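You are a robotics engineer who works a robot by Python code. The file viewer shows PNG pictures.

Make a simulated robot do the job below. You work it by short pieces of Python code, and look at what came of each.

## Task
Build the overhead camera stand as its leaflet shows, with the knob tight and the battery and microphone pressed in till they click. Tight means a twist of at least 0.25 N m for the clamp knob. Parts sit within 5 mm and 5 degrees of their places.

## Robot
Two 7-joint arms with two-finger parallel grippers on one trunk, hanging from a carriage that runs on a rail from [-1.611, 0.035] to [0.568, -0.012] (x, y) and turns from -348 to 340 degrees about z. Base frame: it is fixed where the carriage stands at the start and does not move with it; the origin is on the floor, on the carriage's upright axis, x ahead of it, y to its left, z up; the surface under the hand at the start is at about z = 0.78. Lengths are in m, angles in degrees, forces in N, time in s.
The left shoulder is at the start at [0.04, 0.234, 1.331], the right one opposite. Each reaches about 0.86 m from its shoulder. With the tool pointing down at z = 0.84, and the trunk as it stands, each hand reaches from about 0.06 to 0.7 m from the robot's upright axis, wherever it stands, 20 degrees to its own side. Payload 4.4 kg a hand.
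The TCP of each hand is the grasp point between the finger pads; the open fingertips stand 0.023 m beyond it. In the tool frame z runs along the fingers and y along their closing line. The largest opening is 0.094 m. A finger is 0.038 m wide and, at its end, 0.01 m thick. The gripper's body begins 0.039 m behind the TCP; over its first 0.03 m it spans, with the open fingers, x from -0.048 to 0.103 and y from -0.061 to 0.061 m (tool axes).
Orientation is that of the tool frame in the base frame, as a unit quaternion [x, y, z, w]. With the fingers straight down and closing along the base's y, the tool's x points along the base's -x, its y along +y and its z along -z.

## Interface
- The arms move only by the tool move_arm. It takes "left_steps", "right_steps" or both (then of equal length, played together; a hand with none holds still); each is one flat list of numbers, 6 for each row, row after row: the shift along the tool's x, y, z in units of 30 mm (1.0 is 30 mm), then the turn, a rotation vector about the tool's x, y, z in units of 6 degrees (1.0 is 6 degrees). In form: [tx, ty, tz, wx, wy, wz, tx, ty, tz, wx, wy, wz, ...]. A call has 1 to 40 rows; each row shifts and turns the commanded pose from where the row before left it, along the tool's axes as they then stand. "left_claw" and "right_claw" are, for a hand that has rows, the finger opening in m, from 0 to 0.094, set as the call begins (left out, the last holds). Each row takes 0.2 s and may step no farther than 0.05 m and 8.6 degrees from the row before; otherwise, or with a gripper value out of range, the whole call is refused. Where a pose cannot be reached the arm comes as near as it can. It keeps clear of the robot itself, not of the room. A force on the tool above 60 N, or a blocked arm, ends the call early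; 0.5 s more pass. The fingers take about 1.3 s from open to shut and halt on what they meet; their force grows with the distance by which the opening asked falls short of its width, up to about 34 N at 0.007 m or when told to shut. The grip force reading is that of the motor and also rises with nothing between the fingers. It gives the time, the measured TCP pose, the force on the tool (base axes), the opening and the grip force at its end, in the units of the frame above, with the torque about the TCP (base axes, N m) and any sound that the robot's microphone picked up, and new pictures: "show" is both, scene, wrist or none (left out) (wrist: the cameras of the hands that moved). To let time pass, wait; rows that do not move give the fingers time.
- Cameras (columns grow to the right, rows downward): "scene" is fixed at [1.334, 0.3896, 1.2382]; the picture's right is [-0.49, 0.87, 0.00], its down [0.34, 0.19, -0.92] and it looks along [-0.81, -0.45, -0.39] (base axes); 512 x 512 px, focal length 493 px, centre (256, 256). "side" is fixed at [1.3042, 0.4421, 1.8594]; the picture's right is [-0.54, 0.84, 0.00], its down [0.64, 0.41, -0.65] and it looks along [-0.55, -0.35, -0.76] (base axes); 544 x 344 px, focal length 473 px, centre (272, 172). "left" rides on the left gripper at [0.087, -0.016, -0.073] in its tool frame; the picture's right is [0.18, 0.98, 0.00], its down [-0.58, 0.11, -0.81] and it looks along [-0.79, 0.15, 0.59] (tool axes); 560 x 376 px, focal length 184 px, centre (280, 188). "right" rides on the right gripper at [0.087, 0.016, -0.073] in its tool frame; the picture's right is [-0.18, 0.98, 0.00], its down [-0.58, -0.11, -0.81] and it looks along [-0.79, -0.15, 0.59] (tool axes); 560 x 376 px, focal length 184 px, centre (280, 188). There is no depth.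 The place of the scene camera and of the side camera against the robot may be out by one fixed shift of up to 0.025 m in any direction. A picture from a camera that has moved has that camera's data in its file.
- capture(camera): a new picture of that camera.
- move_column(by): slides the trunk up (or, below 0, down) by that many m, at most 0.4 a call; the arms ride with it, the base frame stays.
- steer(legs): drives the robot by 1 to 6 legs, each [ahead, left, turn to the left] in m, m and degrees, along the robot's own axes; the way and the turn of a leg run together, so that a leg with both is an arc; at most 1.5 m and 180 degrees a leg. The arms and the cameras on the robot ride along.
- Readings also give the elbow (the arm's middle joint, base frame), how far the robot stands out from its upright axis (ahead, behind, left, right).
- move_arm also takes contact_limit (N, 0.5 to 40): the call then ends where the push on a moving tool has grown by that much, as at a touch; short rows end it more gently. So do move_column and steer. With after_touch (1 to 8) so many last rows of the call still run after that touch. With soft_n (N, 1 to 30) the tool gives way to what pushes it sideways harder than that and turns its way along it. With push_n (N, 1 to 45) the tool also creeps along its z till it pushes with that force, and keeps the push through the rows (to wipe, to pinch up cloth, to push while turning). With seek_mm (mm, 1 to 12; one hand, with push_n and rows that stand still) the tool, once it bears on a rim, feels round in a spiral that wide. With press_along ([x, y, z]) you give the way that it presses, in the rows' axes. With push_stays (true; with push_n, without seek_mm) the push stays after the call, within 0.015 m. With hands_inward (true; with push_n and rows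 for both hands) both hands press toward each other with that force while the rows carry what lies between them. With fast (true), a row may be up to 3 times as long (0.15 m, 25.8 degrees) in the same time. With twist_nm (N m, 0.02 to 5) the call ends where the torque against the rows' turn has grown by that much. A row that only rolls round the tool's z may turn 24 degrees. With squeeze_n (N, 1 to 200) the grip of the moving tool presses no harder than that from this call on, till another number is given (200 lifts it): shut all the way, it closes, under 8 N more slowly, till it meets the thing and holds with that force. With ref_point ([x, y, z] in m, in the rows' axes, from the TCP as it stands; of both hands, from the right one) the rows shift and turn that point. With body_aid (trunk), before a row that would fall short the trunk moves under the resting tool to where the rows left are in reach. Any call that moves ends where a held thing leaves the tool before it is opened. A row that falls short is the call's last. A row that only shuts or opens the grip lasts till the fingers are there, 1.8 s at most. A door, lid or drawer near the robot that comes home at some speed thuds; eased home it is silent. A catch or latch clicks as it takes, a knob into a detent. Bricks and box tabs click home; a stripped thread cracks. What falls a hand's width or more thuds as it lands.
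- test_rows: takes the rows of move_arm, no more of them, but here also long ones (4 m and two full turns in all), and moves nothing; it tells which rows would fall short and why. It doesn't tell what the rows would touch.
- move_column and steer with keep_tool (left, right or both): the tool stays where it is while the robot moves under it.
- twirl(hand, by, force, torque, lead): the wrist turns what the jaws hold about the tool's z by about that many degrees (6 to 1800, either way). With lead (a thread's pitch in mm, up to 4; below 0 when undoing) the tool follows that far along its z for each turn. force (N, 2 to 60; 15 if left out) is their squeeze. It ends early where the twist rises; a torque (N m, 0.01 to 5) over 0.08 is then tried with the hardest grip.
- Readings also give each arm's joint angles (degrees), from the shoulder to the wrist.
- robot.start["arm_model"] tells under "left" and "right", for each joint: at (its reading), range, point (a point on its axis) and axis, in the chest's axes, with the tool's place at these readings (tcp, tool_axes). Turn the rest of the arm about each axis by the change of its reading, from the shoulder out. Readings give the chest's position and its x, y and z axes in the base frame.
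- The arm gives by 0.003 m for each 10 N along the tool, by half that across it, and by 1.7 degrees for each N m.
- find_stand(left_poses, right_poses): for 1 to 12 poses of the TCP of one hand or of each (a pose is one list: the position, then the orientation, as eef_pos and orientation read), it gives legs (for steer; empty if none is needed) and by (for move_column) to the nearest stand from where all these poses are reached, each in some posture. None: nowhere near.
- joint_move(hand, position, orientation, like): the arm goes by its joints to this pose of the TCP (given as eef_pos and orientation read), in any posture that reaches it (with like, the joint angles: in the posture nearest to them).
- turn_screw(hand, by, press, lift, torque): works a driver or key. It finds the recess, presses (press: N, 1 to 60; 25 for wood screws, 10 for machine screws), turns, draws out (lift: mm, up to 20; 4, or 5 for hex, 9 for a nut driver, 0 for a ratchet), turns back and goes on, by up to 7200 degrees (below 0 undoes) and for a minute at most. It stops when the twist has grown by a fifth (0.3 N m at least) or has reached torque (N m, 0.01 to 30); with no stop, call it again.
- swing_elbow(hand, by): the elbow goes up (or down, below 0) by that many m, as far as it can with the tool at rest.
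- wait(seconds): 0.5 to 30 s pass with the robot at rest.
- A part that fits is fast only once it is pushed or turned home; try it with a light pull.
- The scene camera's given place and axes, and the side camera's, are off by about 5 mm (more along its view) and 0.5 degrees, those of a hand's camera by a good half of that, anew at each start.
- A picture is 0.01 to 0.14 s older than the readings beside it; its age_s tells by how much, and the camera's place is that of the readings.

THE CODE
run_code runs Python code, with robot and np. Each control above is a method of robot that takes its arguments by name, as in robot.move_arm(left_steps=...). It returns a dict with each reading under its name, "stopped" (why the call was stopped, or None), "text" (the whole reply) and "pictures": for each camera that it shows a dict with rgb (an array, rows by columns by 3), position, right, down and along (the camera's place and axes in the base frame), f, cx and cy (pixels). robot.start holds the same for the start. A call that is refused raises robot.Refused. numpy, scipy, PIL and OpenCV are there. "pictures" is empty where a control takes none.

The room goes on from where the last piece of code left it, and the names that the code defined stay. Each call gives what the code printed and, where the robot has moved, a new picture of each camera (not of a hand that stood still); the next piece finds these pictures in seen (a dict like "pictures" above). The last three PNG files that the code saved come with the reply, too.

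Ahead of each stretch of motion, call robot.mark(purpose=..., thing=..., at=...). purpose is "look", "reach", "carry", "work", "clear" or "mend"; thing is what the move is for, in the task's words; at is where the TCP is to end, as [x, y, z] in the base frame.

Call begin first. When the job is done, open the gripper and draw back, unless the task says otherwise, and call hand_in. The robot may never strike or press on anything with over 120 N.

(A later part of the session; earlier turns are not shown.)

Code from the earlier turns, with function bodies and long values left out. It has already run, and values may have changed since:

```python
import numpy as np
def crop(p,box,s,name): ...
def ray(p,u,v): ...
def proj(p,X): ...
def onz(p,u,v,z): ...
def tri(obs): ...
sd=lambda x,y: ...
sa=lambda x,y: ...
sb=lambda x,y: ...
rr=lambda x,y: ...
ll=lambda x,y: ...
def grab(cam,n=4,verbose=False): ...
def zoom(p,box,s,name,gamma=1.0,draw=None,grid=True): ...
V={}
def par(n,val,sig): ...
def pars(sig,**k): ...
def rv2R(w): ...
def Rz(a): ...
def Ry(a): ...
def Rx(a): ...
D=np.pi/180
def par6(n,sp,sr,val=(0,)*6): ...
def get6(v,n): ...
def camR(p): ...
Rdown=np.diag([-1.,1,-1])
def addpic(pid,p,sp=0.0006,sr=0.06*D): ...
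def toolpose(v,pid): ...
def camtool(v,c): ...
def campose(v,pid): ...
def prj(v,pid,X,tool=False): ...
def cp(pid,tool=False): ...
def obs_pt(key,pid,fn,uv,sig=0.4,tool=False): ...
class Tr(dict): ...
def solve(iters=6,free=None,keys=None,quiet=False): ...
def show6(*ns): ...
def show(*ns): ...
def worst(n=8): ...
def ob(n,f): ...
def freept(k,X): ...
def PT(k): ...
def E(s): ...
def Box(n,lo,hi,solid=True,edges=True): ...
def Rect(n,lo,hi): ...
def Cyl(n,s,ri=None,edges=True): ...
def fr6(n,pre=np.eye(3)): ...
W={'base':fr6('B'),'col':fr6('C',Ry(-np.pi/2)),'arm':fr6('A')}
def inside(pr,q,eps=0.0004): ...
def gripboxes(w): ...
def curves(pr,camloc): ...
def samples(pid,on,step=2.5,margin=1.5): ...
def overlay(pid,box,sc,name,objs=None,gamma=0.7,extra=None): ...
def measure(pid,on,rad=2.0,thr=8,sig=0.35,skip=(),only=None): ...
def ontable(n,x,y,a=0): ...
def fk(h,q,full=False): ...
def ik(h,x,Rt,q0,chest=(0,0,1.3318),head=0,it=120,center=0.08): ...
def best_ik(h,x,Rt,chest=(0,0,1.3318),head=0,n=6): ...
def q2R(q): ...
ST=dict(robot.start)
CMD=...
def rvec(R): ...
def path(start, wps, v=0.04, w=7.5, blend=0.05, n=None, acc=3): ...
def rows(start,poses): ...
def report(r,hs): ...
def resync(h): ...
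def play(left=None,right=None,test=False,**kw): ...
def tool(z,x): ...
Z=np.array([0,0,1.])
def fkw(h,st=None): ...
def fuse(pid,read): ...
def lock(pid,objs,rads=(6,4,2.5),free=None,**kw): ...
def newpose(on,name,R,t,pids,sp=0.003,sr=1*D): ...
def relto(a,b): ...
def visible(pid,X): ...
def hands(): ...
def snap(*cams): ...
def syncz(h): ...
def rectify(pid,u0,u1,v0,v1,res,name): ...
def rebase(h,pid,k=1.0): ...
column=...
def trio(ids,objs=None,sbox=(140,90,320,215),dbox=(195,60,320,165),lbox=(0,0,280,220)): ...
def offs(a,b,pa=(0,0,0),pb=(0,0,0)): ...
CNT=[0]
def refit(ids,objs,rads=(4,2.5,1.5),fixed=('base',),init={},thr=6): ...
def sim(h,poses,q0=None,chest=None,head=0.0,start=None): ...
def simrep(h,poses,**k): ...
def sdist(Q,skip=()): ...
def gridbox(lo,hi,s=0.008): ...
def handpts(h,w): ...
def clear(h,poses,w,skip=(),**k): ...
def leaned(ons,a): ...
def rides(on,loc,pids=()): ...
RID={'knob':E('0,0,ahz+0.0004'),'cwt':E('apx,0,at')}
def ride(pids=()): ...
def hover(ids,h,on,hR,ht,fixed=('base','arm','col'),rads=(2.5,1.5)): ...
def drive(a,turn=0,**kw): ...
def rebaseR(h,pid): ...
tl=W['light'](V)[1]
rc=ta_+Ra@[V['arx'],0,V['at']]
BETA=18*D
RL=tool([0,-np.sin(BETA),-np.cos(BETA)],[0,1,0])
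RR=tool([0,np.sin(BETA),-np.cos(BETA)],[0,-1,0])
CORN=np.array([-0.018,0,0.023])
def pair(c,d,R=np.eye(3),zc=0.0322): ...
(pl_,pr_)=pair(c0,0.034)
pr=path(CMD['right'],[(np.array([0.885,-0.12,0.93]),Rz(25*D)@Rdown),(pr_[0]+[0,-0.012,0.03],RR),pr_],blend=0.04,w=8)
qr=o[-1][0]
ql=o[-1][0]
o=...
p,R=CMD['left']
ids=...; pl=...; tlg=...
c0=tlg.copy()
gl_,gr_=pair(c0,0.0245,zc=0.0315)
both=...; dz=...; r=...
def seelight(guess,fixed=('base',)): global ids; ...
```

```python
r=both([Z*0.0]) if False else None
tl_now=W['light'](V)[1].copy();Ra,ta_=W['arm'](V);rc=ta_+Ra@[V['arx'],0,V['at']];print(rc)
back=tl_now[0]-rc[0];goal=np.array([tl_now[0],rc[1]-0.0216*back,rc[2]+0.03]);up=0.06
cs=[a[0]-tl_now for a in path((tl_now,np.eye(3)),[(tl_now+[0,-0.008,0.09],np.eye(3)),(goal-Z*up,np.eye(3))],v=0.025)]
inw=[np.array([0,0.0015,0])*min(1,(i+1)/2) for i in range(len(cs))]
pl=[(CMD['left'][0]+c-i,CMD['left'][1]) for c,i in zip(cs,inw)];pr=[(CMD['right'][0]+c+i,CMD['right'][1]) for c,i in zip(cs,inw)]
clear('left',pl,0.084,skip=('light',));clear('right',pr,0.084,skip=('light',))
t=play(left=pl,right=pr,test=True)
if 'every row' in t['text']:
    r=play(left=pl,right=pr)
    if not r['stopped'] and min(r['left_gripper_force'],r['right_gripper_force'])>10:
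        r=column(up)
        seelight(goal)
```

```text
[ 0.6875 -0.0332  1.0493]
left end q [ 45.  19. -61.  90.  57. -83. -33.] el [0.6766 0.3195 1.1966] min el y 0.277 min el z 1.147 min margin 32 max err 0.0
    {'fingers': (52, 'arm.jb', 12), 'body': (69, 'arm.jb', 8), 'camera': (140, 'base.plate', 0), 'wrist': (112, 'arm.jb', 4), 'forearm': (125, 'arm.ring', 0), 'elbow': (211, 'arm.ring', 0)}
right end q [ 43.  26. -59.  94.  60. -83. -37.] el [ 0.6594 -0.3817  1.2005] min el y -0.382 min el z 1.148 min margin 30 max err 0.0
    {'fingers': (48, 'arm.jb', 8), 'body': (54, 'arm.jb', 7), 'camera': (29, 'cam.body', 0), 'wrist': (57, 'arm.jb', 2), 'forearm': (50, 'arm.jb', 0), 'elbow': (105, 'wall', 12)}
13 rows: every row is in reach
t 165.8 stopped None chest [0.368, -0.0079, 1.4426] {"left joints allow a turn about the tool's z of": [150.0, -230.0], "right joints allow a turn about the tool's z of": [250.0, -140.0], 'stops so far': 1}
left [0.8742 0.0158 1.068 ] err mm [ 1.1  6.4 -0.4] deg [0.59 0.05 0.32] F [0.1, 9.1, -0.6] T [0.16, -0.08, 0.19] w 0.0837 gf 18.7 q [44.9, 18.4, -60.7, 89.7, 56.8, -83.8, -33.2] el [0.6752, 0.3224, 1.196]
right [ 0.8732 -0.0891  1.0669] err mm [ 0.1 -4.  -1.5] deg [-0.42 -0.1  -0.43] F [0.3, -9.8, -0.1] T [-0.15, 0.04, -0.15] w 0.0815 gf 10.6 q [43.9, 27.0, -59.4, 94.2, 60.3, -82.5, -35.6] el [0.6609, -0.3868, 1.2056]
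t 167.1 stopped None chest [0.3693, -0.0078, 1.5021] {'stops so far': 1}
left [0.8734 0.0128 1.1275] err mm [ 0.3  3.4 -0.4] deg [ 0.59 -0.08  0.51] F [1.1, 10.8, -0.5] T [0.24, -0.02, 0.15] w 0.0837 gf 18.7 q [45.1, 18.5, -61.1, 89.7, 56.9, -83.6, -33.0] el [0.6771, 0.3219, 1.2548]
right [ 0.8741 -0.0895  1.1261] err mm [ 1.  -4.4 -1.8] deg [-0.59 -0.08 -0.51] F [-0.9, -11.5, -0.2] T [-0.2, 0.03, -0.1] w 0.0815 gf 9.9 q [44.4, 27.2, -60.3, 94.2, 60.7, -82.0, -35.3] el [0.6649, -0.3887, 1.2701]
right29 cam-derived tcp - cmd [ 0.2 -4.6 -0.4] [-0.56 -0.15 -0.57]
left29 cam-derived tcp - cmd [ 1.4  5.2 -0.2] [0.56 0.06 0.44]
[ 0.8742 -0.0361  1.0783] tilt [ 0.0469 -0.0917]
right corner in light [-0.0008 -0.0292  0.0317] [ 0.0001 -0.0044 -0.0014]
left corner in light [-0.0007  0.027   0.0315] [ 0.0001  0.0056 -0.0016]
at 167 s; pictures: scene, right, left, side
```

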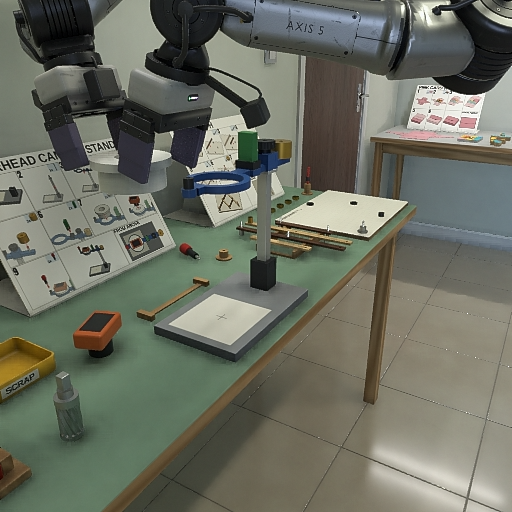

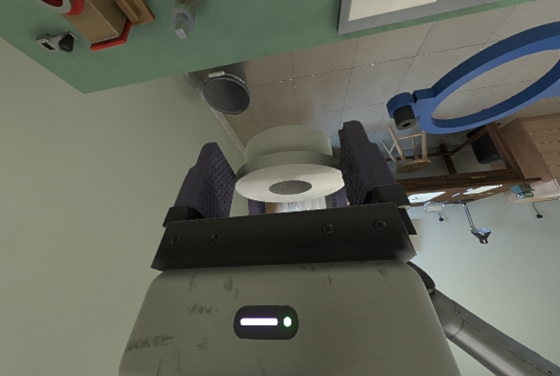

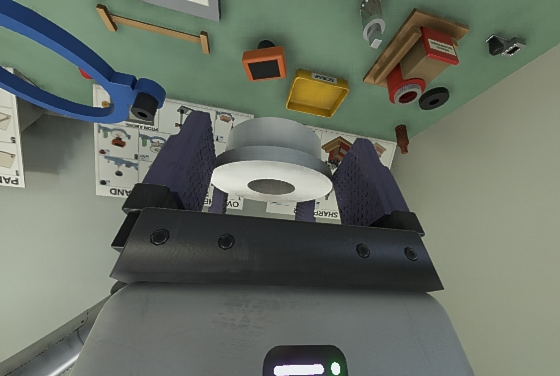

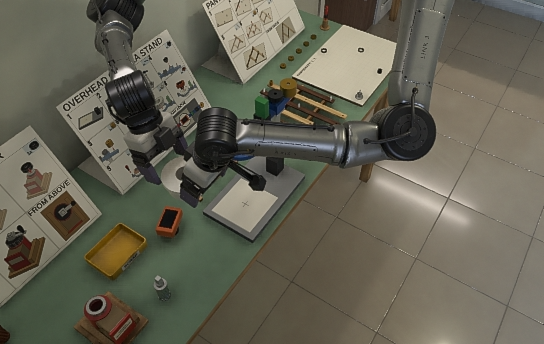

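```python
tl_now=W['light'](V)[1].copy();m0=(CMD['left'][0]+CMD['right'][0])/2
r=drive(-0.186)
seelight(tl_now+(CMD['left'][0]+CMD['right'][0])/2-m0,fixed=('base','arm','col'))
d=offs('light','arm',pb=(V['arx'],0,V['at']))
overlay(ids[0],(100,0,560,240),3.2,'a.png');overlay(ids[1],(0,0,460,240),3.2,'b.png');overlay(ids[2],(160,110,300,220),9,'c.png');
```

```text
[ 0.3669 -0.0098  0.4   ] [ 0.1814 -0.0048  0.6   ]
t 168.9 stopped None chest [0.1807, -0.0043, 1.5015] {'stops so far': 1}
left [0.6866 0.02   1.1271] err mm [-0.9  3.9 -0.8] deg [ 0.59 -0.08  0.31] F [0.1, 10.7, -0.9] T [0.22, -0.01, 0.14] w 0.0837 gf 19.1 q [45.2, 18.5, -61.1, 89.7, 57.0, -83.7, -33.0] el [0.488, 0.329, 1.2566]
right [ 0.6863 -0.0846  1.1275] err mm [-1.6 -6.3 -0.4] deg [-0.42 -0.1  -0.63] F [-0.4, -11.2, 0.0] T [-0.13, 0.05, -0.16] w 0.0815 gf 9.3 q [44.4, 27.2, -60.2, 94.2, 60.7, -82.0, -35.3] el [0.4753, -0.3873, 1.2655]
right30 cam-derived tcp - cmd [-1.2 -6.8  1.3] [-0.49 -0.03 -0.75]
left30 cam-derived tcp - cmd [-0.5  2.5 -0.7] [0.54 0.03 0.24]
[ 0.6876 -0.0316  1.0794] tilt [-0.0044 -0.4363]
right corner in light [-0.001  -0.0293  0.0318] [-0.0016 -0.007  -0.0005]
left corner in light [-0.0008  0.0271  0.0315] [-0.0011  0.0032 -0.0002]
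light - arm mm [ 0.01  1.54 30.11] tilt a [-0.   -0.44] tilt b [ 0.05 -0.24] yaws [ 0.04 -1.43]
at 169 s; pictures: scene, right, left, side, a.png, b.png, c.png
```

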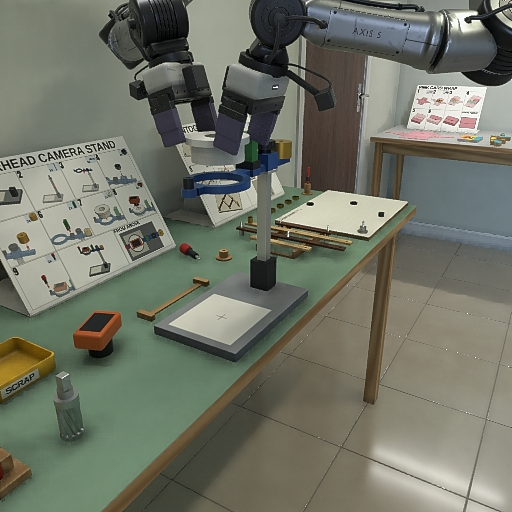

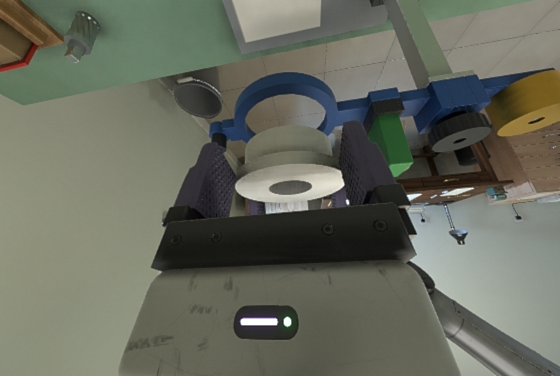

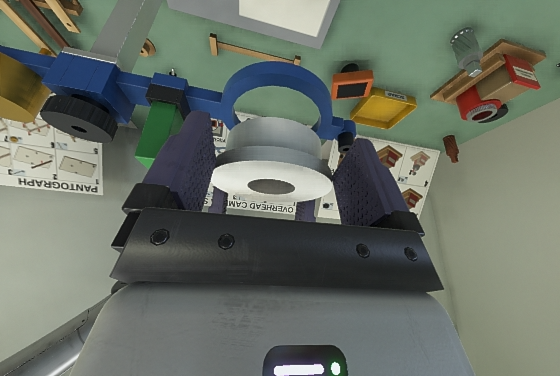

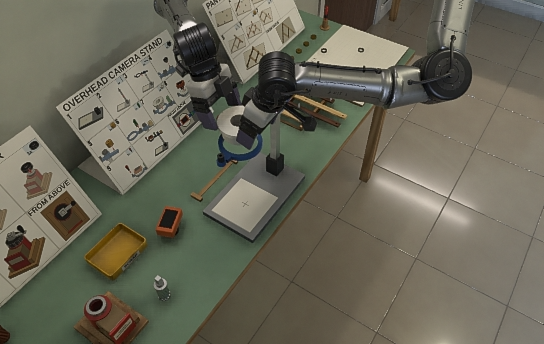

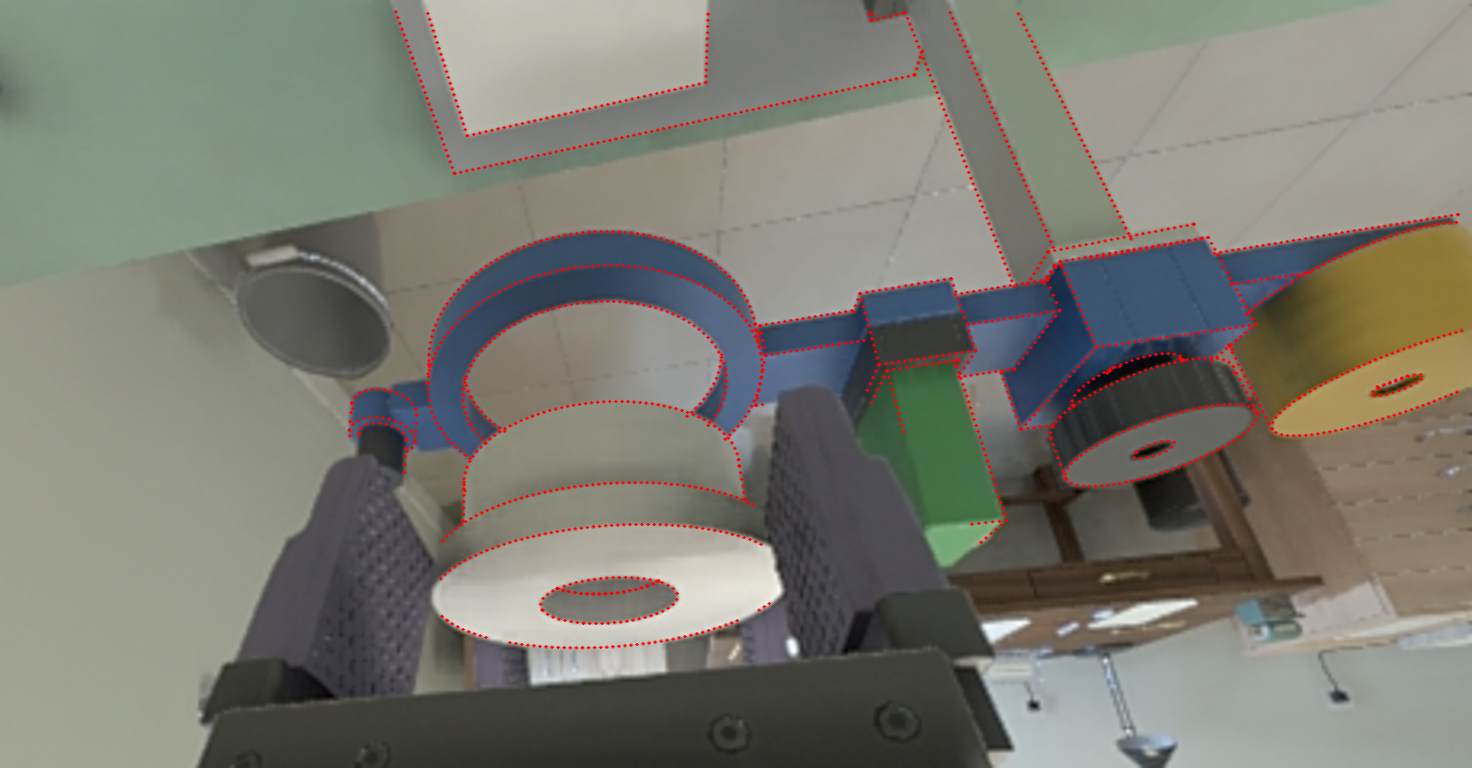

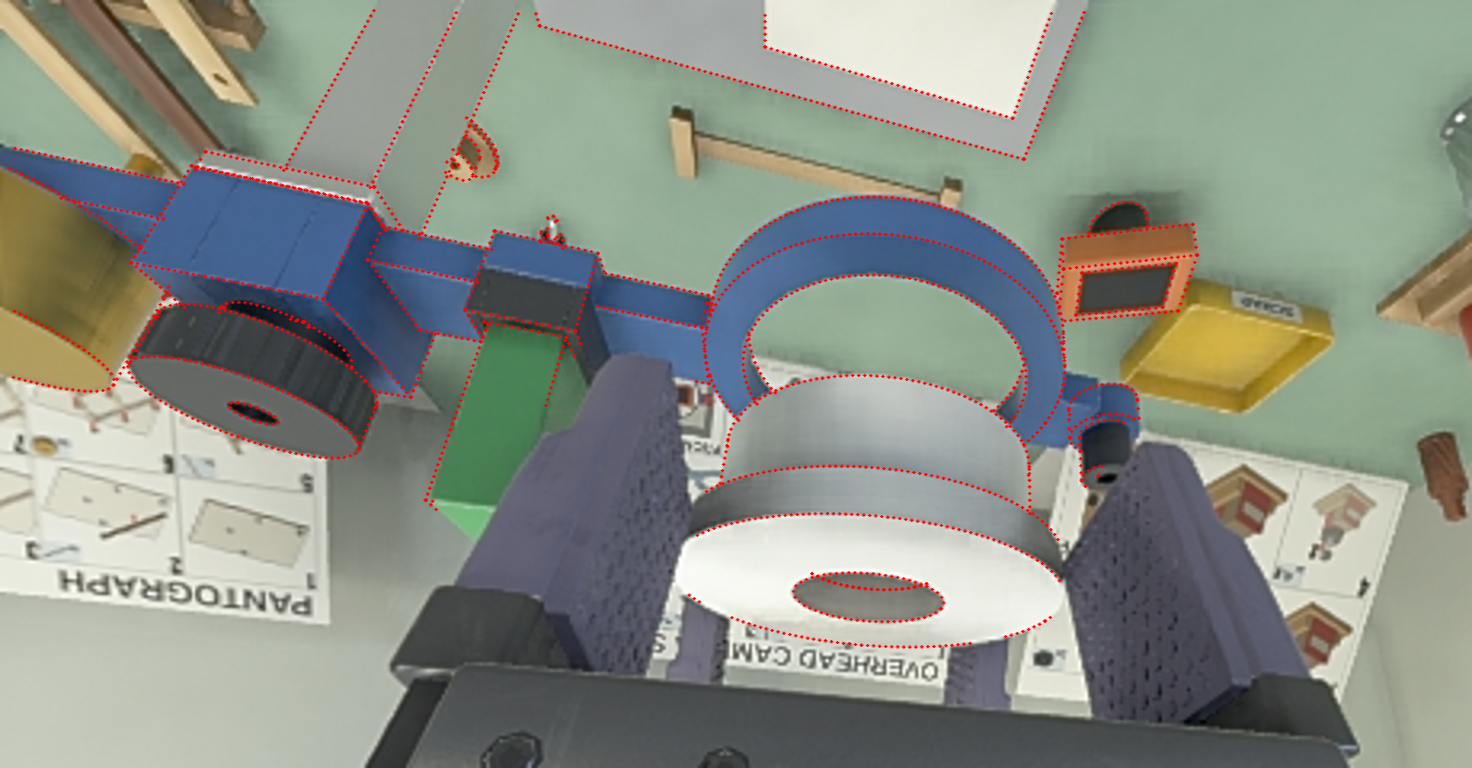

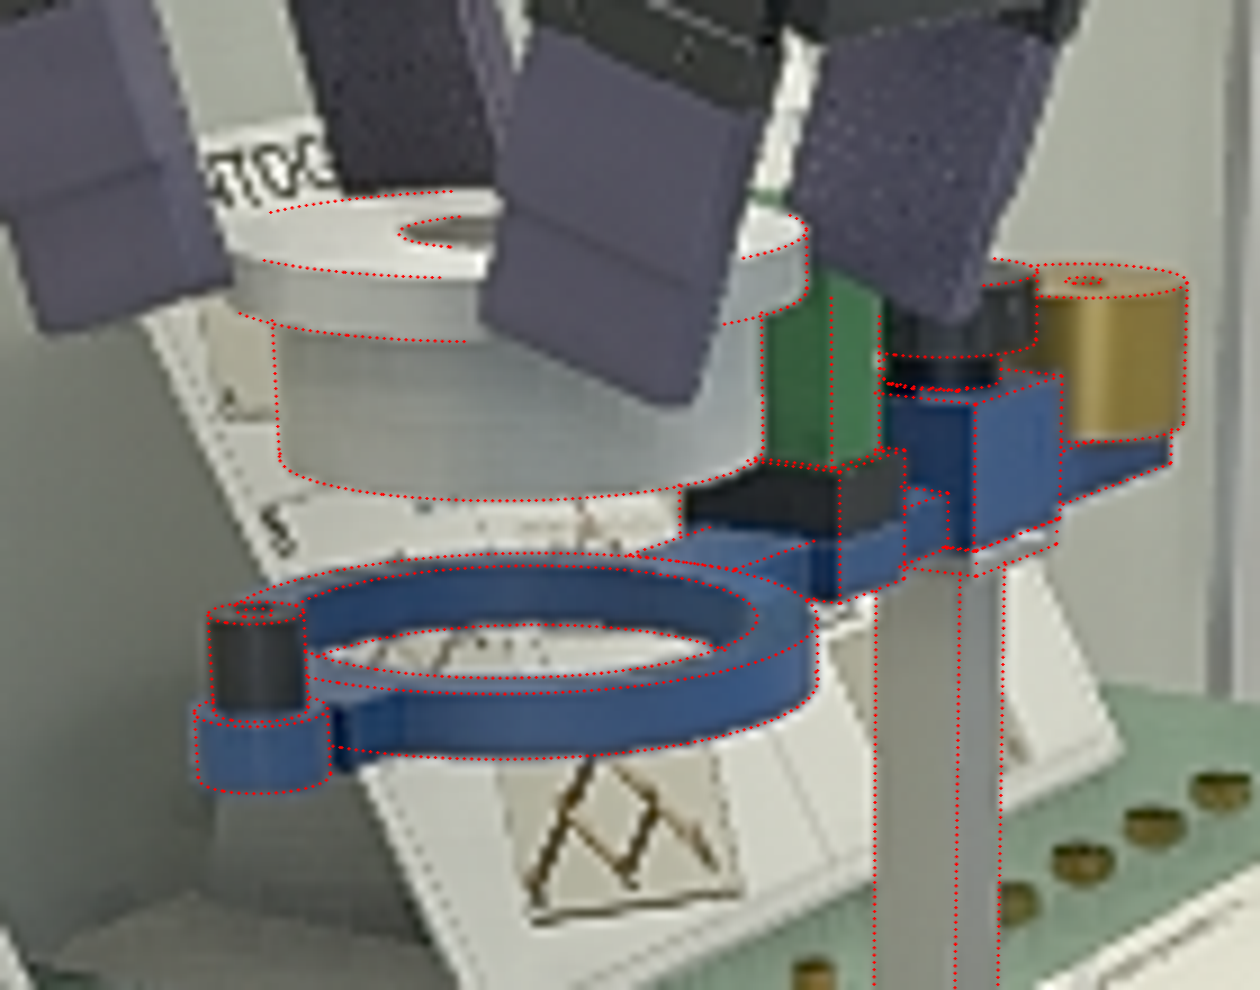

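```python
tl_now=W['light'](V)[1].copy();dd=np.array([-d[0],-d[1],-0.027])
r=both([dd*f for f in (0.15,0.5,0.85,1.0)])
seelight(tl_now+dd,fixed=('base','arm','col'))
solve(3,free=lambda n:n.startswith((f'O{CNT[0]}_','n'+ids[0],'n'+ids[1])) or n in('lrb','ari','lro','aro'),quiet=True);show('lrb','ari')
d=offs('light','arm',pb=(V['arx'],0,V['at']))
overlay(ids[0],(190,80,400,220),6,'a.png');overlay(ids[1],(170,70,380,220),6,'b.png');
```

```text
t 170.1 stopped None chest [0.1802, -0.0043, 1.5016] {"left joints allow a turn about the tool's z of": [140.0, -220.0], "right joints allow a turn about the tool's z of": [250.0, -140.0], 'stops so far': 1}
left [0.6862 0.0188 1.0999] err mm [-1.3  4.2 -1. ] deg [ 0.59 -0.08  0.31] F [0.9, 10.3, -0.7] T [0.17, -0.06, 0.18] w 0.0837 gf 18.4 q [43.7, 17.8, -61.9, 86.6, 55.6, -80.8, -34.8] el [0.4805, 0.3183, 1.2469]
right [ 0.6857 -0.0849  1.1016] err mm [-2.2 -5.   0.7] deg [-0.59 -0.25 -0.73] F [0.1, -11.2, -0.7] T [-0.14, 0.1, -0.15] w 0.0815 gf 10.4 q [42.8, 26.7, -61.0, 91.3, 59.5, -79.3, -37.4] el [0.4726, -0.3798, 1.2578]
right31 cam-derived tcp - cmd [-0.8 -4.8  1. ] [-0.63 -0.11 -0.67]
left31 cam-derived tcp - cmd [-0.   3.  -0.2] [ 0.59 -0.04  0.34]
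[ 0.6872 -0.033   1.053 ] tilt [-0.017  -0.3416]
right corner in light [-0.001  -0.0295  0.0319] [-0.002  -0.007   0.0003]
left corner in light [-0.0008  0.0272  0.0316] [-0.0014  0.0035  0.0003]
{'lrb': ((42.2), (0.0)), 'ari': ((42.3), (0.0))}
light - arm mm [-0.3   0.15  3.69] tilt a [-0.03 -0.33] tilt b [ 0.05 -0.24] yaws [ 0.07 -1.43]
at 170 s; pictures: scene, right, left, side, a.png, b.png
```

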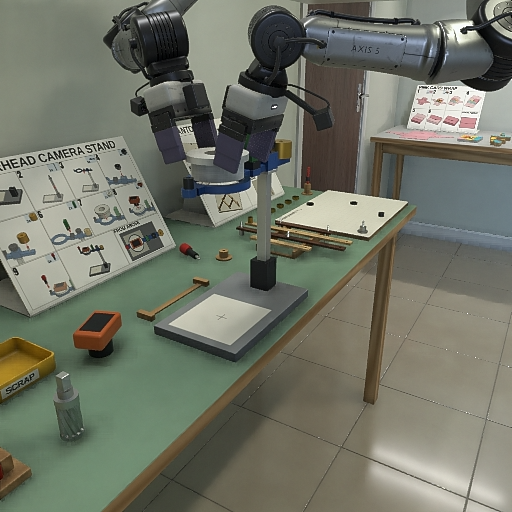

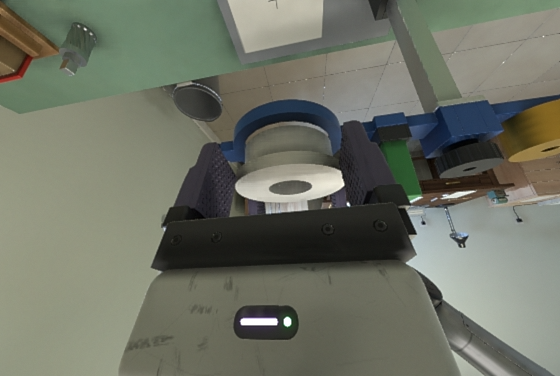

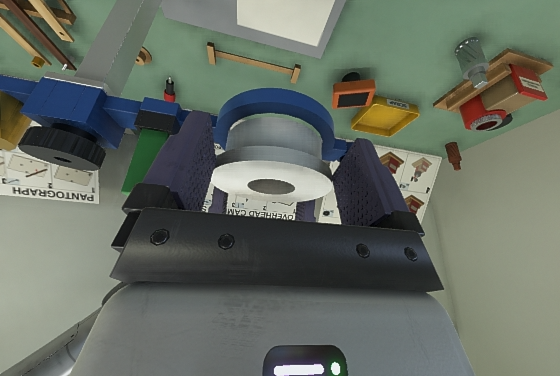

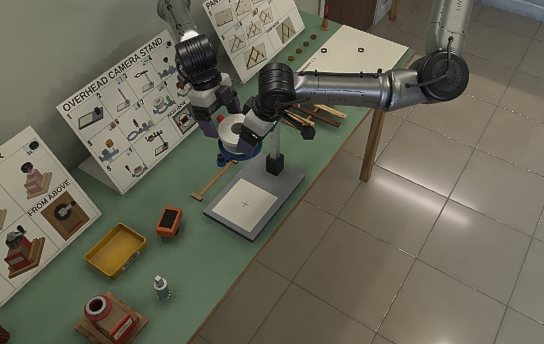

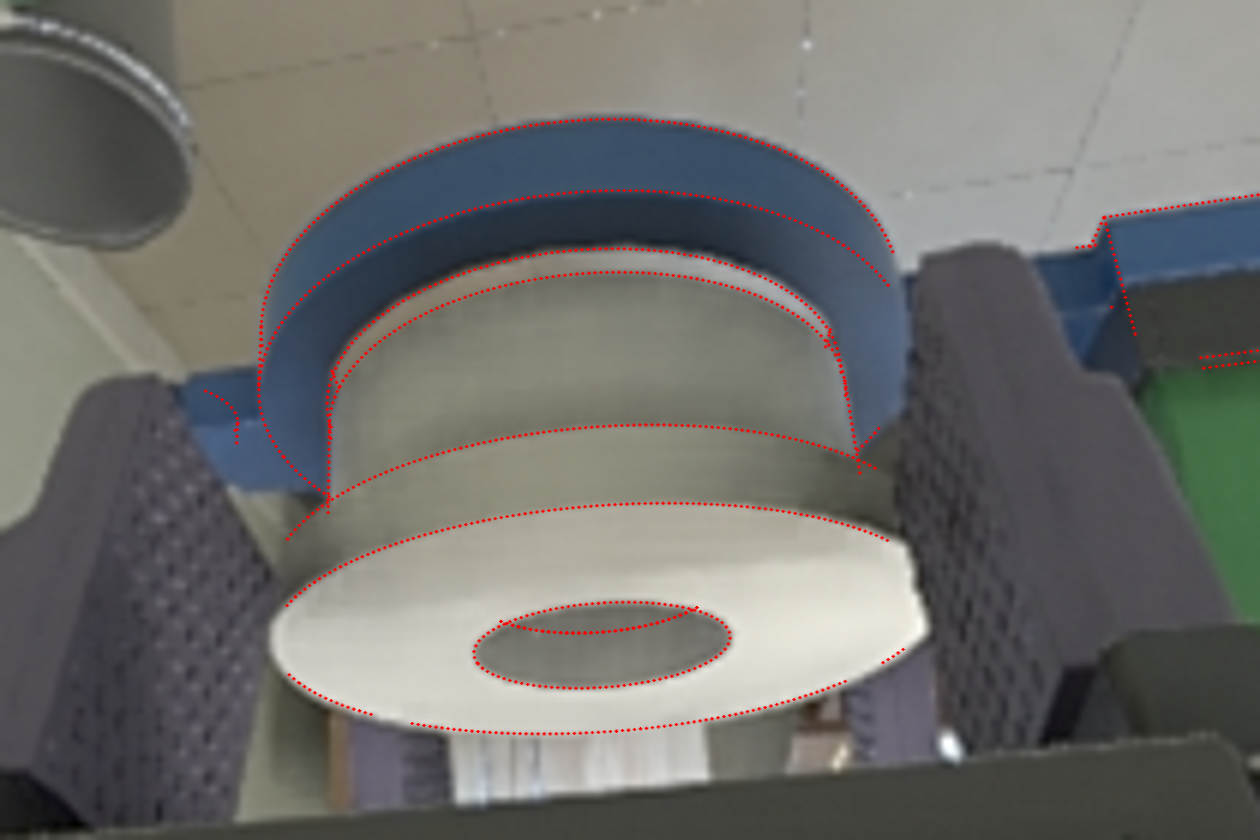

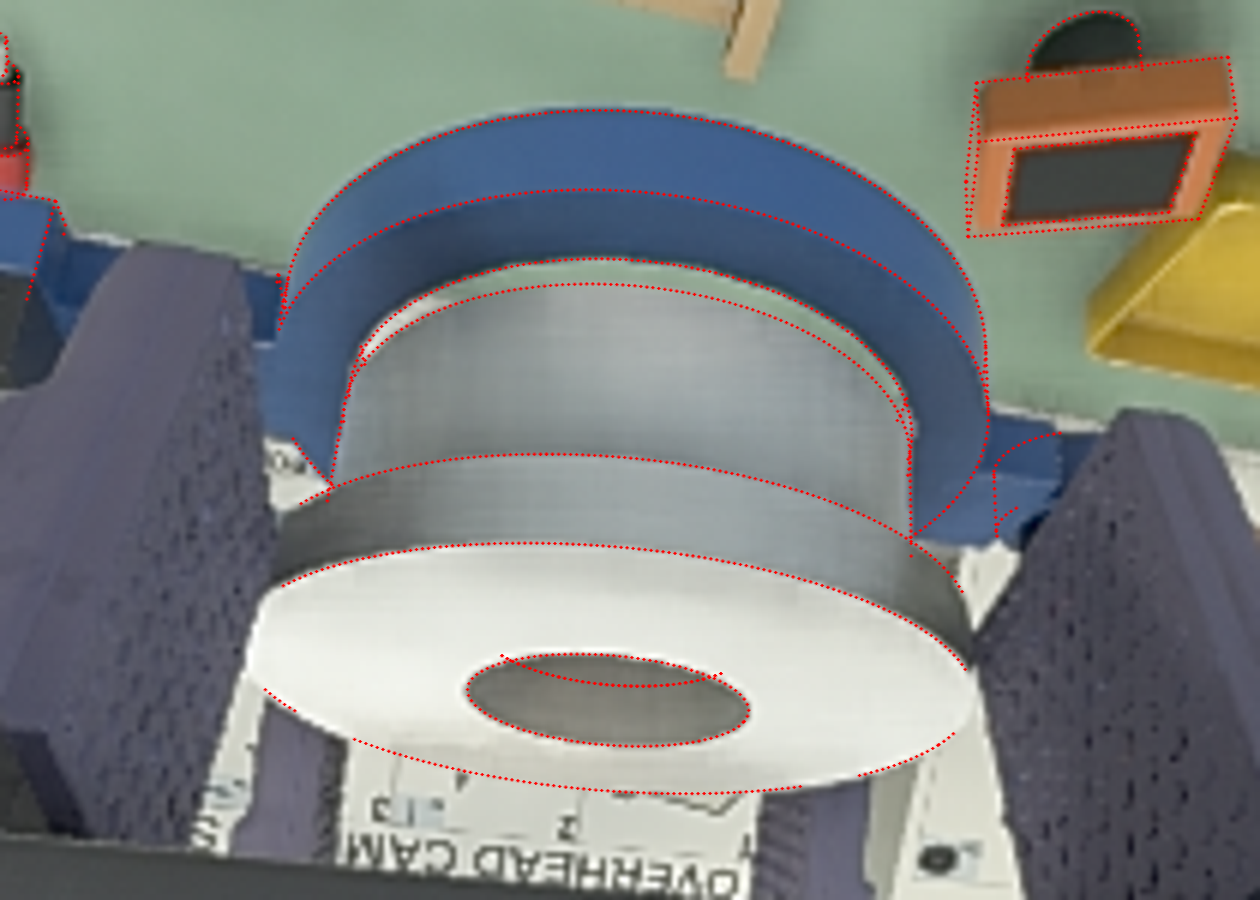

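```python
tl_now=W['light'](V)[1].copy();zz={h:ST[h+'_eef_pos'][2] for h in CMD};zc={h:CMD[h][0][2] for h in CMD}
r=both([np.array([0.0003,-0.0001,-s]) for s in (0.0015,0.003,0.0045,0.006,0.008,0.011,0.015,0.019,0.023,0.027,0.03,0.032,0.034)],contact_limit=4)
dn=np.mean([zz[h]-ST[h+'_eef_pos'][2] for h in CMD]);print('down',dn)
if r['stopped']:
    for h in CMD: syncz(h)
ids=snap('right','left','scene','side')
refit(ids,['arm','col','light'],init={'light':(W['light'](V)[0],tl_now-Z*dn)},rads=(6,4,2,1.5));ride(ids)
d=offs('light','arm',pb=(V['arx'],0,V['at']));offs('arm','base')
overlay(ids[0],(190,80,400,220),6,'a.png');overlay(ids[1],(170,70,380,220),6,'b.png');overlay(ids[2],(160,110,300,220),9,'c.png');
```

```text
t 173.4 stopped stopped in row 13 (right hand): the force on the tool changed by as much as was asked; the commanded pose now lies on the row's line, as far along as the tool got chest [0.1803, -0.0043, 1.5015] {"left joints allow a turn about the tool's z of": [140.0, -220.0], "right joints allow a turn about the tool's z of": [250.0, -140.0], 'stops so far': 1, 'stopped in row 13 (right hand)': "the force on the tool changed by as much as was asked; the commanded pose now lies on the row's line, as far along as the tool got"}
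left [0.686  0.0175 1.0702] err mm [-1.8  3.   3.3] deg [0.59 0.1  0.44] F [0.3, 2.6, 1.2] T [0.03, 0.07, 0.04] w 0.0833 gf 18.0 q [42.1, 16.9, -62.8, 82.6, 54.5, -77.4, -37.1] el [0.4752, 0.3151, 1.2382]
right [ 0.6859 -0.0872  1.07  ] err mm [-2.3 -7.2  3.1] deg [-0.43  0.05 -0.52] F [0.3, -2.6, -0.3] T [-0.02, -0.03, -0.03] w 0.0794 gf 3.3 q [41.1, 25.9, -61.7, 87.5, 58.4, -75.9, -40.0] el [0.4647, -0.3729, 1.2486]
down 0.030649999999999955
right32 cam-derived tcp - cmd [-1.8 -7.5  1.1] [-0.51  0.   -0.65]
left32 cam-derived tcp - cmd [0.5 3.8 0.1] [0.54 0.2  0.47]
light - arm mm [ -0.98  -0.23 -27.35] tilt a [0.22 0.14] tilt b [0.13 0.05] yaws [ 0.07 -1.61]
arm - base mm [  0.21   0.45 240.95] tilt a [0.13 0.05] tilt b [ 0. -0.] yaws [-1.61 -1.19]
at 173 s; pictures: scene, right, left, side, a.png, b.png, c.png
```

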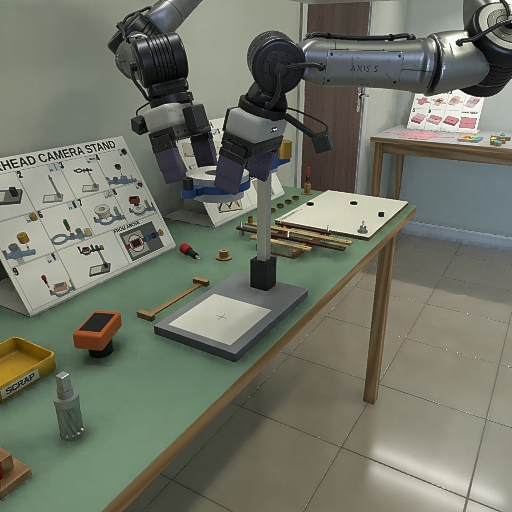

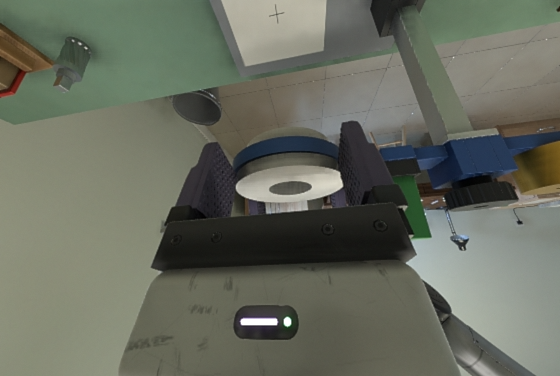

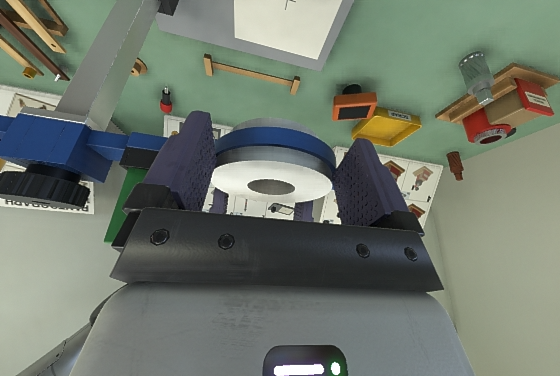

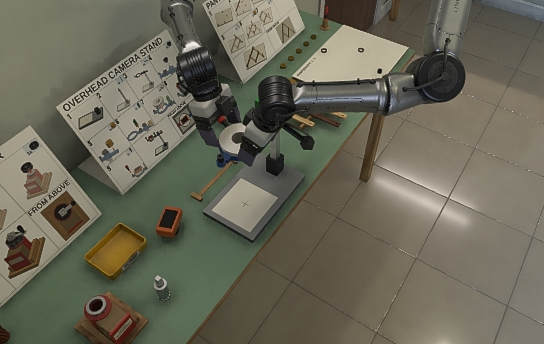

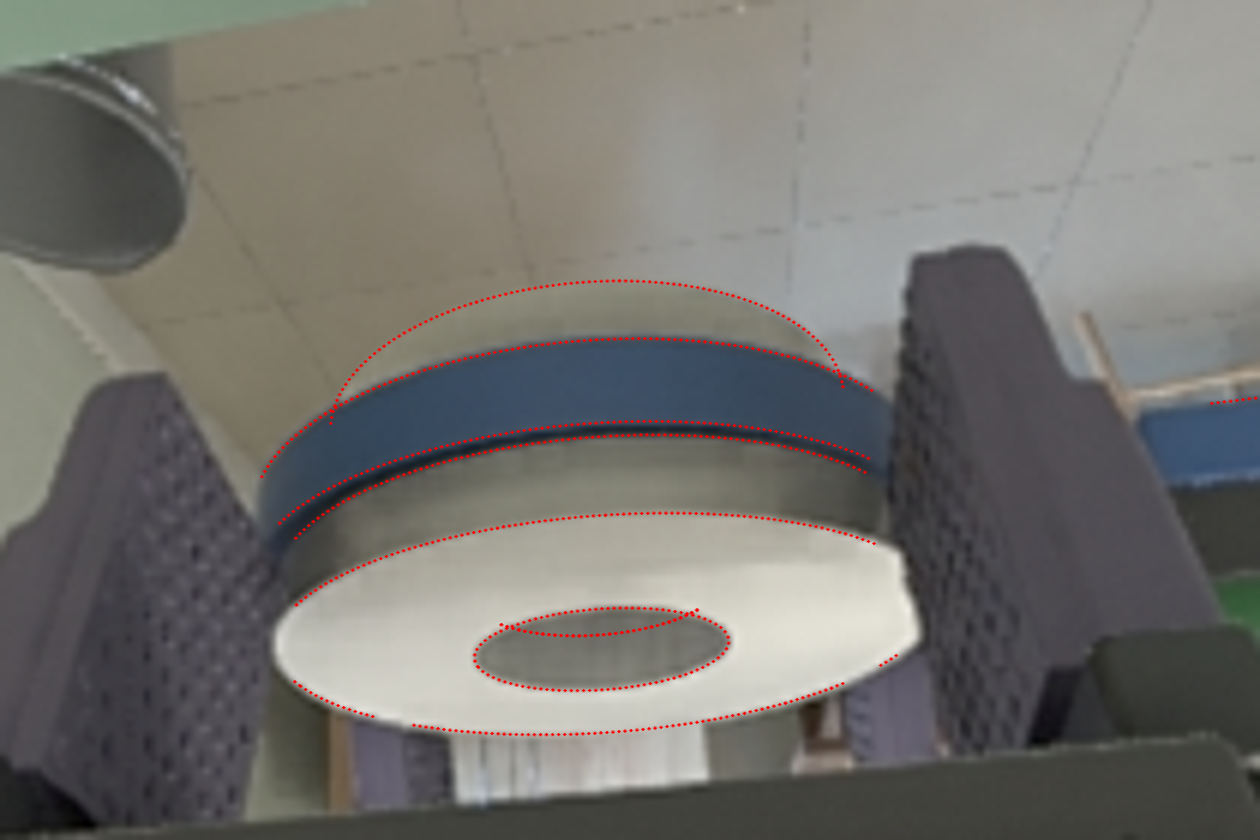

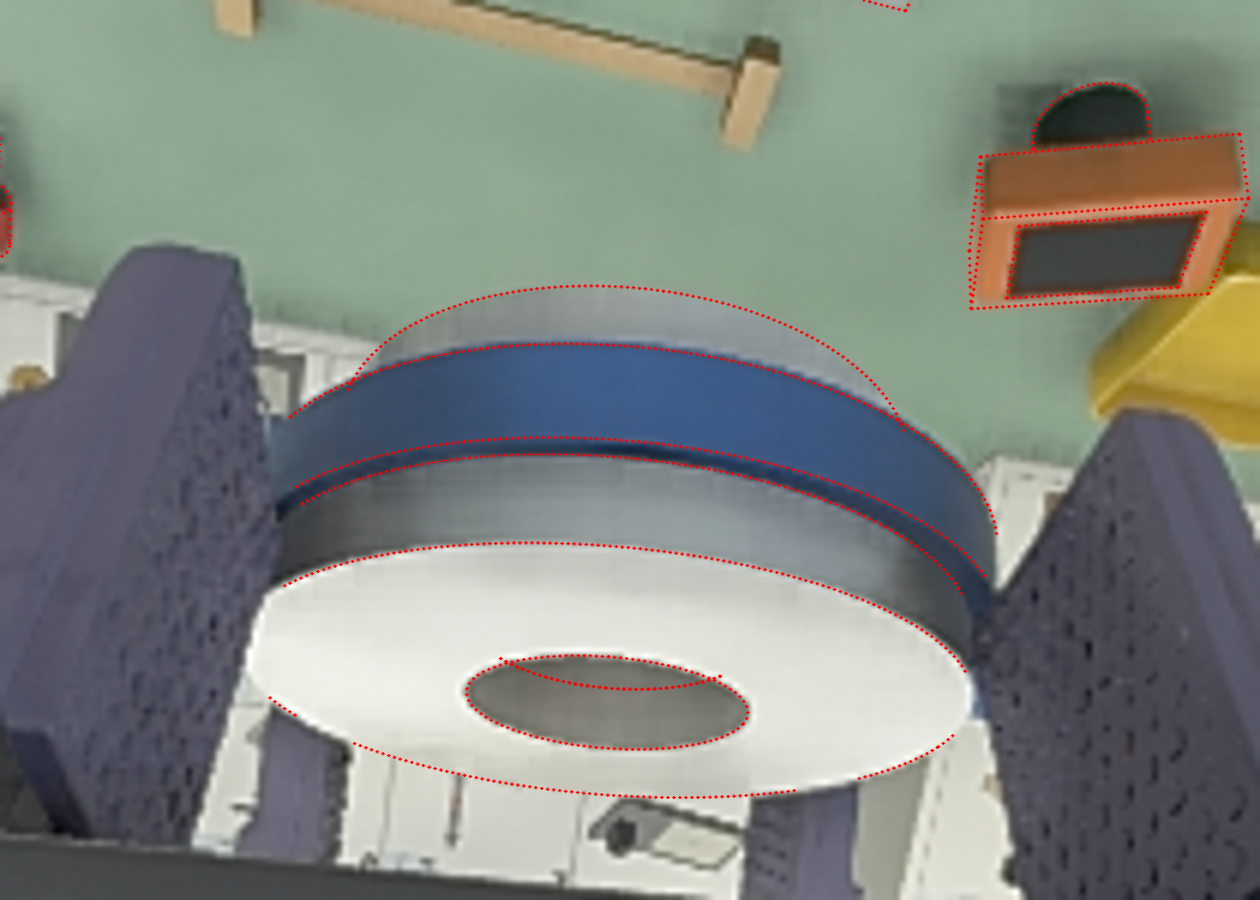

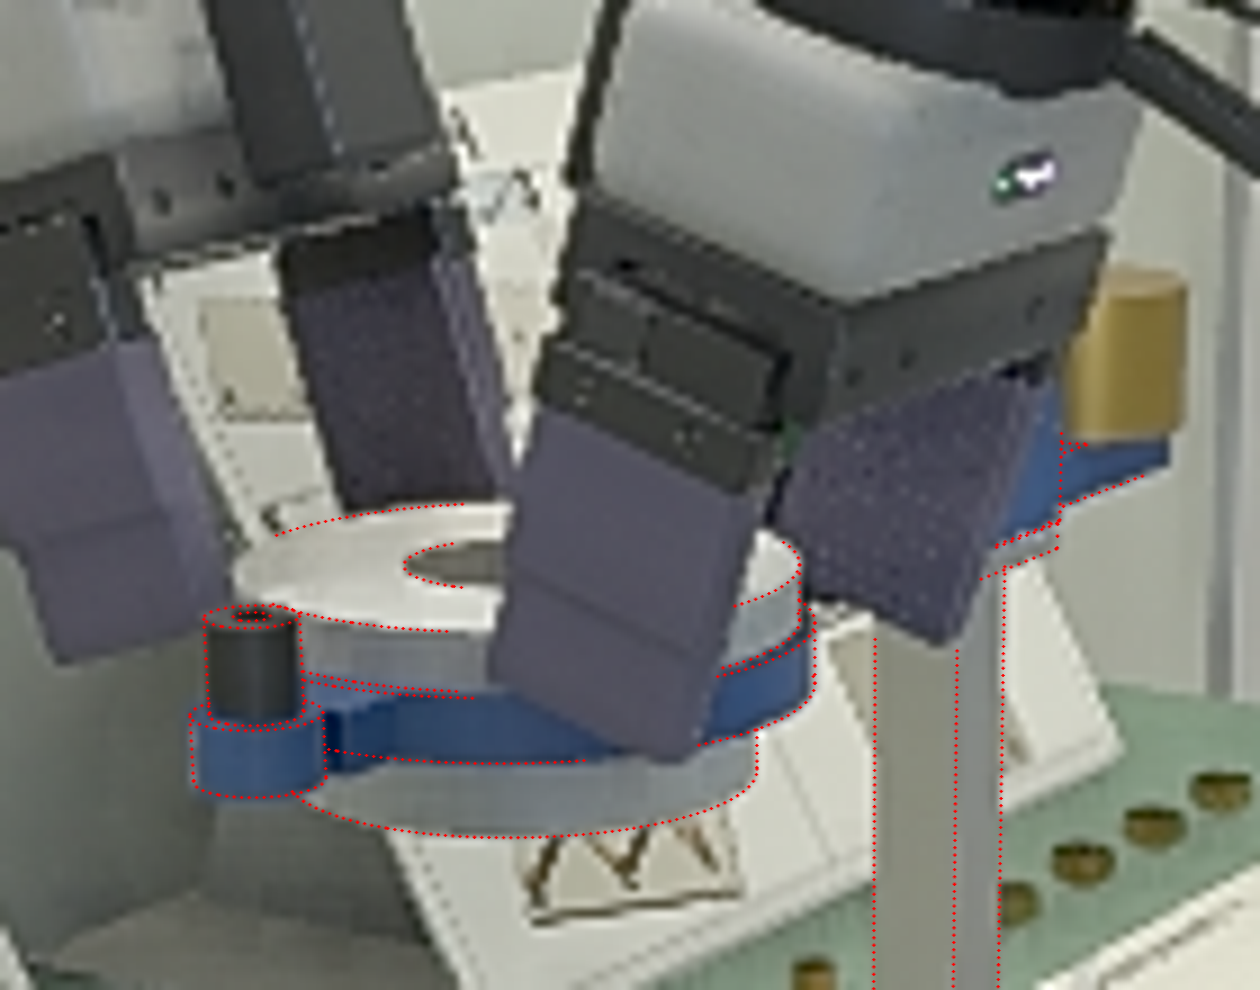

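```python
RID['light']=E('arx,0,at-lz0');ride()
rebaseR('right',ids[0]);rebaseR('left',ids[1])
for pid in ['left21','left29','left30','right19','right27']: measure(pid,'cam',2.0,skip=('body',))
solve(3,free=lambda n:n in('Mx','My','Ma','mz1','mr','msa','msb','msx'));show('Mx','My','mz1','mr','msa','msb','msx');print(V['Ma']/D)
Rm,tm=W['cam'](V);gm=tm+Z*0.058;Rgm=tool(-Z,-Rm[:,0]);Ra,ta_=W['arm'](V);rc=ta_+Ra@[V['arx'],0,V['at']];Rpm=tool(-Ra[:,2],-Ra[:,0])
Rr=Rz(75*D)@Rdown
pr=path(CMD['right'],[(CMD['right'][0]+[0,-0.03,0.012],CMD['right'][1]),(np.array([0.68,-0.155,1.09]),Rr)],v=0.03,blend=0.015)
pl=path(CMD['left'],[(CMD['left'][0]+[0,0.035,0.012],CMD['left'][1]),(np.array([0.59,0.135,1.10]),CMD['left'][1])],blend=0.02,n=len(pr))
clear('left',pl,0.094);o=clear('right',pr,0.094);ok=min(a[3][1] for a in o)>-0.42
sh=np.array([0.19,-0.004,0]);ch=np.array(ST['chest position'])+sh
for f in (0.3,0.6): clear('right',[(pr[-1][0]+sh*f,Rr)],0.094,chest=ch-sh*(1-f),q0=o[-1][0])
pa=path((pr[-1][0]+sh,Rr),[(gm+[0,0,0.15],Rz(55*D)@Rdown),(gm+Z*0.05,Rgm),(gm,Rgm)])
pb=path((gm,Rgm),[(gm+Z*0.08,Rgm),(np.array([0.82,-0.12,1.135]),Rpm),(rc+Z*0.09,Rpm),(rc+Z*0.038,Rpm)])
o=clear('right',pa,0.07,skip=('cam',),chest=ch,q0=o[-1][0]);print(np.array([[a[3][1],a[0][5],a[0][6]] for a in o]).T.round(2))
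o=clear('right',pb,0.045,skip=('cam',),chest=ch,q0=o[-1][0]);print(np.array([[a[3][1],a[0][5],a[0][6]] for a in o]).T.round(2))
t=play(left=pl,right=pr,test=True)
if ok and 'every row' in t['text']:
    robot.mark(purpose='clear',thing='ring light',at=pr[-1][0].tolist())
    r=play(left=[CMD['left']],right=[CMD['right']],left_claw=0.094,right_claw=0.094)
    if min(r['left_grip_width'],r['right_grip_width'])>0.09: r=play(left=pl,right=pr)
```

```text
rms 0.5 n 285 its 3
{'Mx': ((856.8), (0.1)), 'My': ((-157.9), (0.1)), 'mz1': ((55.9), (0.1)), 'mr': ((18.8), (0.1)), 'msa': ((28.6), (0.1)), 'msb': ((17.6), (0.1)), 'msx': ((0.1), (0.2))}
21.225530944585987
left end q [ 33.  40. -59. 112.  57. -79. -32.] el [0.3984 0.4487 1.2531] min el y 0.32 min el z 1.24 min margin 32 max err 0.0
    {'fingers': (6, 'light.fl', 0), 'body': (41, 'bat.t', 0), 'camera': (105, 'light.fl', 0), 'wrist': (110, 'bat.t', 0), 'forearm': (131, 'bat.t', 0), 'elbow': (295, 'cwt.w', 0)}
right end q [ 44.  30. -64.  93.  51. -91. -22.] el [ 0.4655 -0.4012  1.2677] min el y -0.402 min el z 1.249 min margin 24 max err 0.0
    {'fingers': (7, 'light.fl', 0), 'body': (47, 'bat.t', 0), 'camera': (107, 'light.fl', 0), 'wrist': (114, 'bat.t', 0), 'forearm': (136, 'bat.t', 0), 'elbow': (85, 'wall', 5)}
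right end q [ 44.  30. -64.  93.  51. -91. -22.] el [ 0.5225 -0.4024  1.2677] min el y -0.402 min el z 1.268 min margin 24 max err 0.0
    {'fingers': (41, 'light.fl', 0), 'body': (78, 'light.fl', 0), 'camera': (161, 'light.fl', 0), 'wrist': (154, 'light.fl', 0), 'forearm': (143, 'wall', 0), 'elbow': (85, 'wall', 0)}
right end q [ 44.  30. -64.  93.  51. -91. -22.] el [ 0.5795 -0.4036  1.2677] min el y -0.404 min el z 1.268 min margin 24 max err 0.0
    {'fingers': (57, 'arm.ring', 0), 'body': (91, 'light.fl', 0), 'camera': (168, 'light.fl', 0), 'wrist': (165, 'arm.jack', 0), 'forearm': (141, 'wall', 0), 'elbow': (83, 'wall', 0)}
right end q [ 31.   9. -58.  42.  37. -59.   9.] el [ 0.6195 -0.2767  1.1912] min el y -0.404 min el z 1.191 min margin 25 max err 0.0
    {'fingers': (55, 'base.plate', 11), 'body': (91, 'base.plate', 11), 'camera': (103, 'arm.ring', 8), 'wrist': (88, 'arm.jb', 8), 'forearm': (88, 'arm.ring', 11), 'elbow': (83, 'wall', 0)}
[[ -0.4   -0.4   -0.39  -0.38  -0.37  -0.36  -0.35  -0.34  -0.32  -0.3   -0.28  -0.28]
 [-90.12 -88.46 -85.59 -82.27 -79.41 -77.02 -74.62 -72.   -68.56 -63.89 -60.05 -58.61]
 [-20.87 -18.25 -13.99  -9.01  -4.09   0.8    5.61  10.29  13.55  12.77  10.45   9.46]]
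right end q [  23.   17.  -62.  115.   30. -109.   71.] el [ 0.565  -0.3247  1.1691] min el y -0.367 min el z 1.169 min margin 0 max err 0.0053
    {'fingers': (5, 'light.fl', 15), 'body': (57, 'bat.t', 15), 'camera': (36, 'bat.t', 15), 'wrist': (87, 'arm.jb', 2), 'forearm': (90, 'arm.ring', 0), 'elbow': (120, 'wall', 6)}
[[  -0.28   -0.3    -0.32   -0.34   -0.36   -0.36   -0.37   -0.37   -0.36   -0.35   -0.34   -0.33   -0.32   -0.32   -0.32   -0.32]
 [ -60.12  -64.22  -70.23  -76.87  -83.34  -89.69  -95.97 -102.24 -107.65 -111.52 -114.   -115.   -115.   -113.1  -110.1  -109.05]
 [  10.51   13.1    16.85   22.1    28.49   35.07   41.41   47.63   53.43   58.49   62.83   67.92   72.31   72.56   71.72   71.41]]
8 rows: every row is in reach
t 174.1 stopped None chest [0.1802, -0.0043, 1.5015] {'left_mean force': [0.61, 2.45, 0.34], 'right_mean force': [-0.17, -2.54, 0.02], "left joints allow a turn about the tool's z of": [140.0, -220.0], "right joints allow a turn about the tool's z of": [250.0, -140.0], 'stops so far': 1}
left [0.6864 0.017  1.0685] err mm [-0.4 -1.2 -1.1] deg [ 0.11 -0.13 -0.01] F [0.0, -0.5, -0.7] T [0.02, -0.02, -0.03] w 0.0942 gf 0.1 q [42.1, 16.7, -62.8, 82.5, 54.4, -77.4, -37.0] el [0.4731, 0.3141, 1.2399]
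right [ 0.6873 -0.0868  1.0699] err mm [0.8 1.5 0.1] deg [ 0.02 -0.11  0.02] F [-0.4, 0.6, 0.2] T [-0.01, -0.02, 0.0] w 0.094 gf 0.2 q [41.2, 25.6, -61.8, 87.3, 58.4, -76.0, -39.9] el [0.4651, -0.3732, 1.2482]
t 176.1 stopped None chest [0.1802, -0.0043, 1.5015] {"left joints allow a turn about the tool's z of": [150.0, -250.0], "right joints allow a turn about the tool's z of": [240.0, -160.0], 'stops so far': 1}
left [0.5893 0.1328 1.0994] err mm [-0.7 -2.2 -0.6] deg [ 0.11 -0.13 -0.01] F [0.0, 0.0, 0.2] T [-0.02, -0.02, 0.03] w 0.0942 gf 0.1 q [32.8, 39.0, -59.2, 111.3, 56.7, -79.3, -31.8] el [0.3959, 0.446, 1.2507]
right [ 0.6794 -0.153   1.0889] err mm [-0.6  2.  -1.1] deg [ 0.16 -0.02  0.05] F [-0.2, 0.0, 0.6] T [0.02, -0.01, -0.01] w 0.094 gf 0.0 q [43.6, 30.2, -63.6, 93.0, 51.3, -90.7, -21.3] el [0.465, -0.3985, 1.2662]
at 176 s; pictures: scene, right, left, side
```

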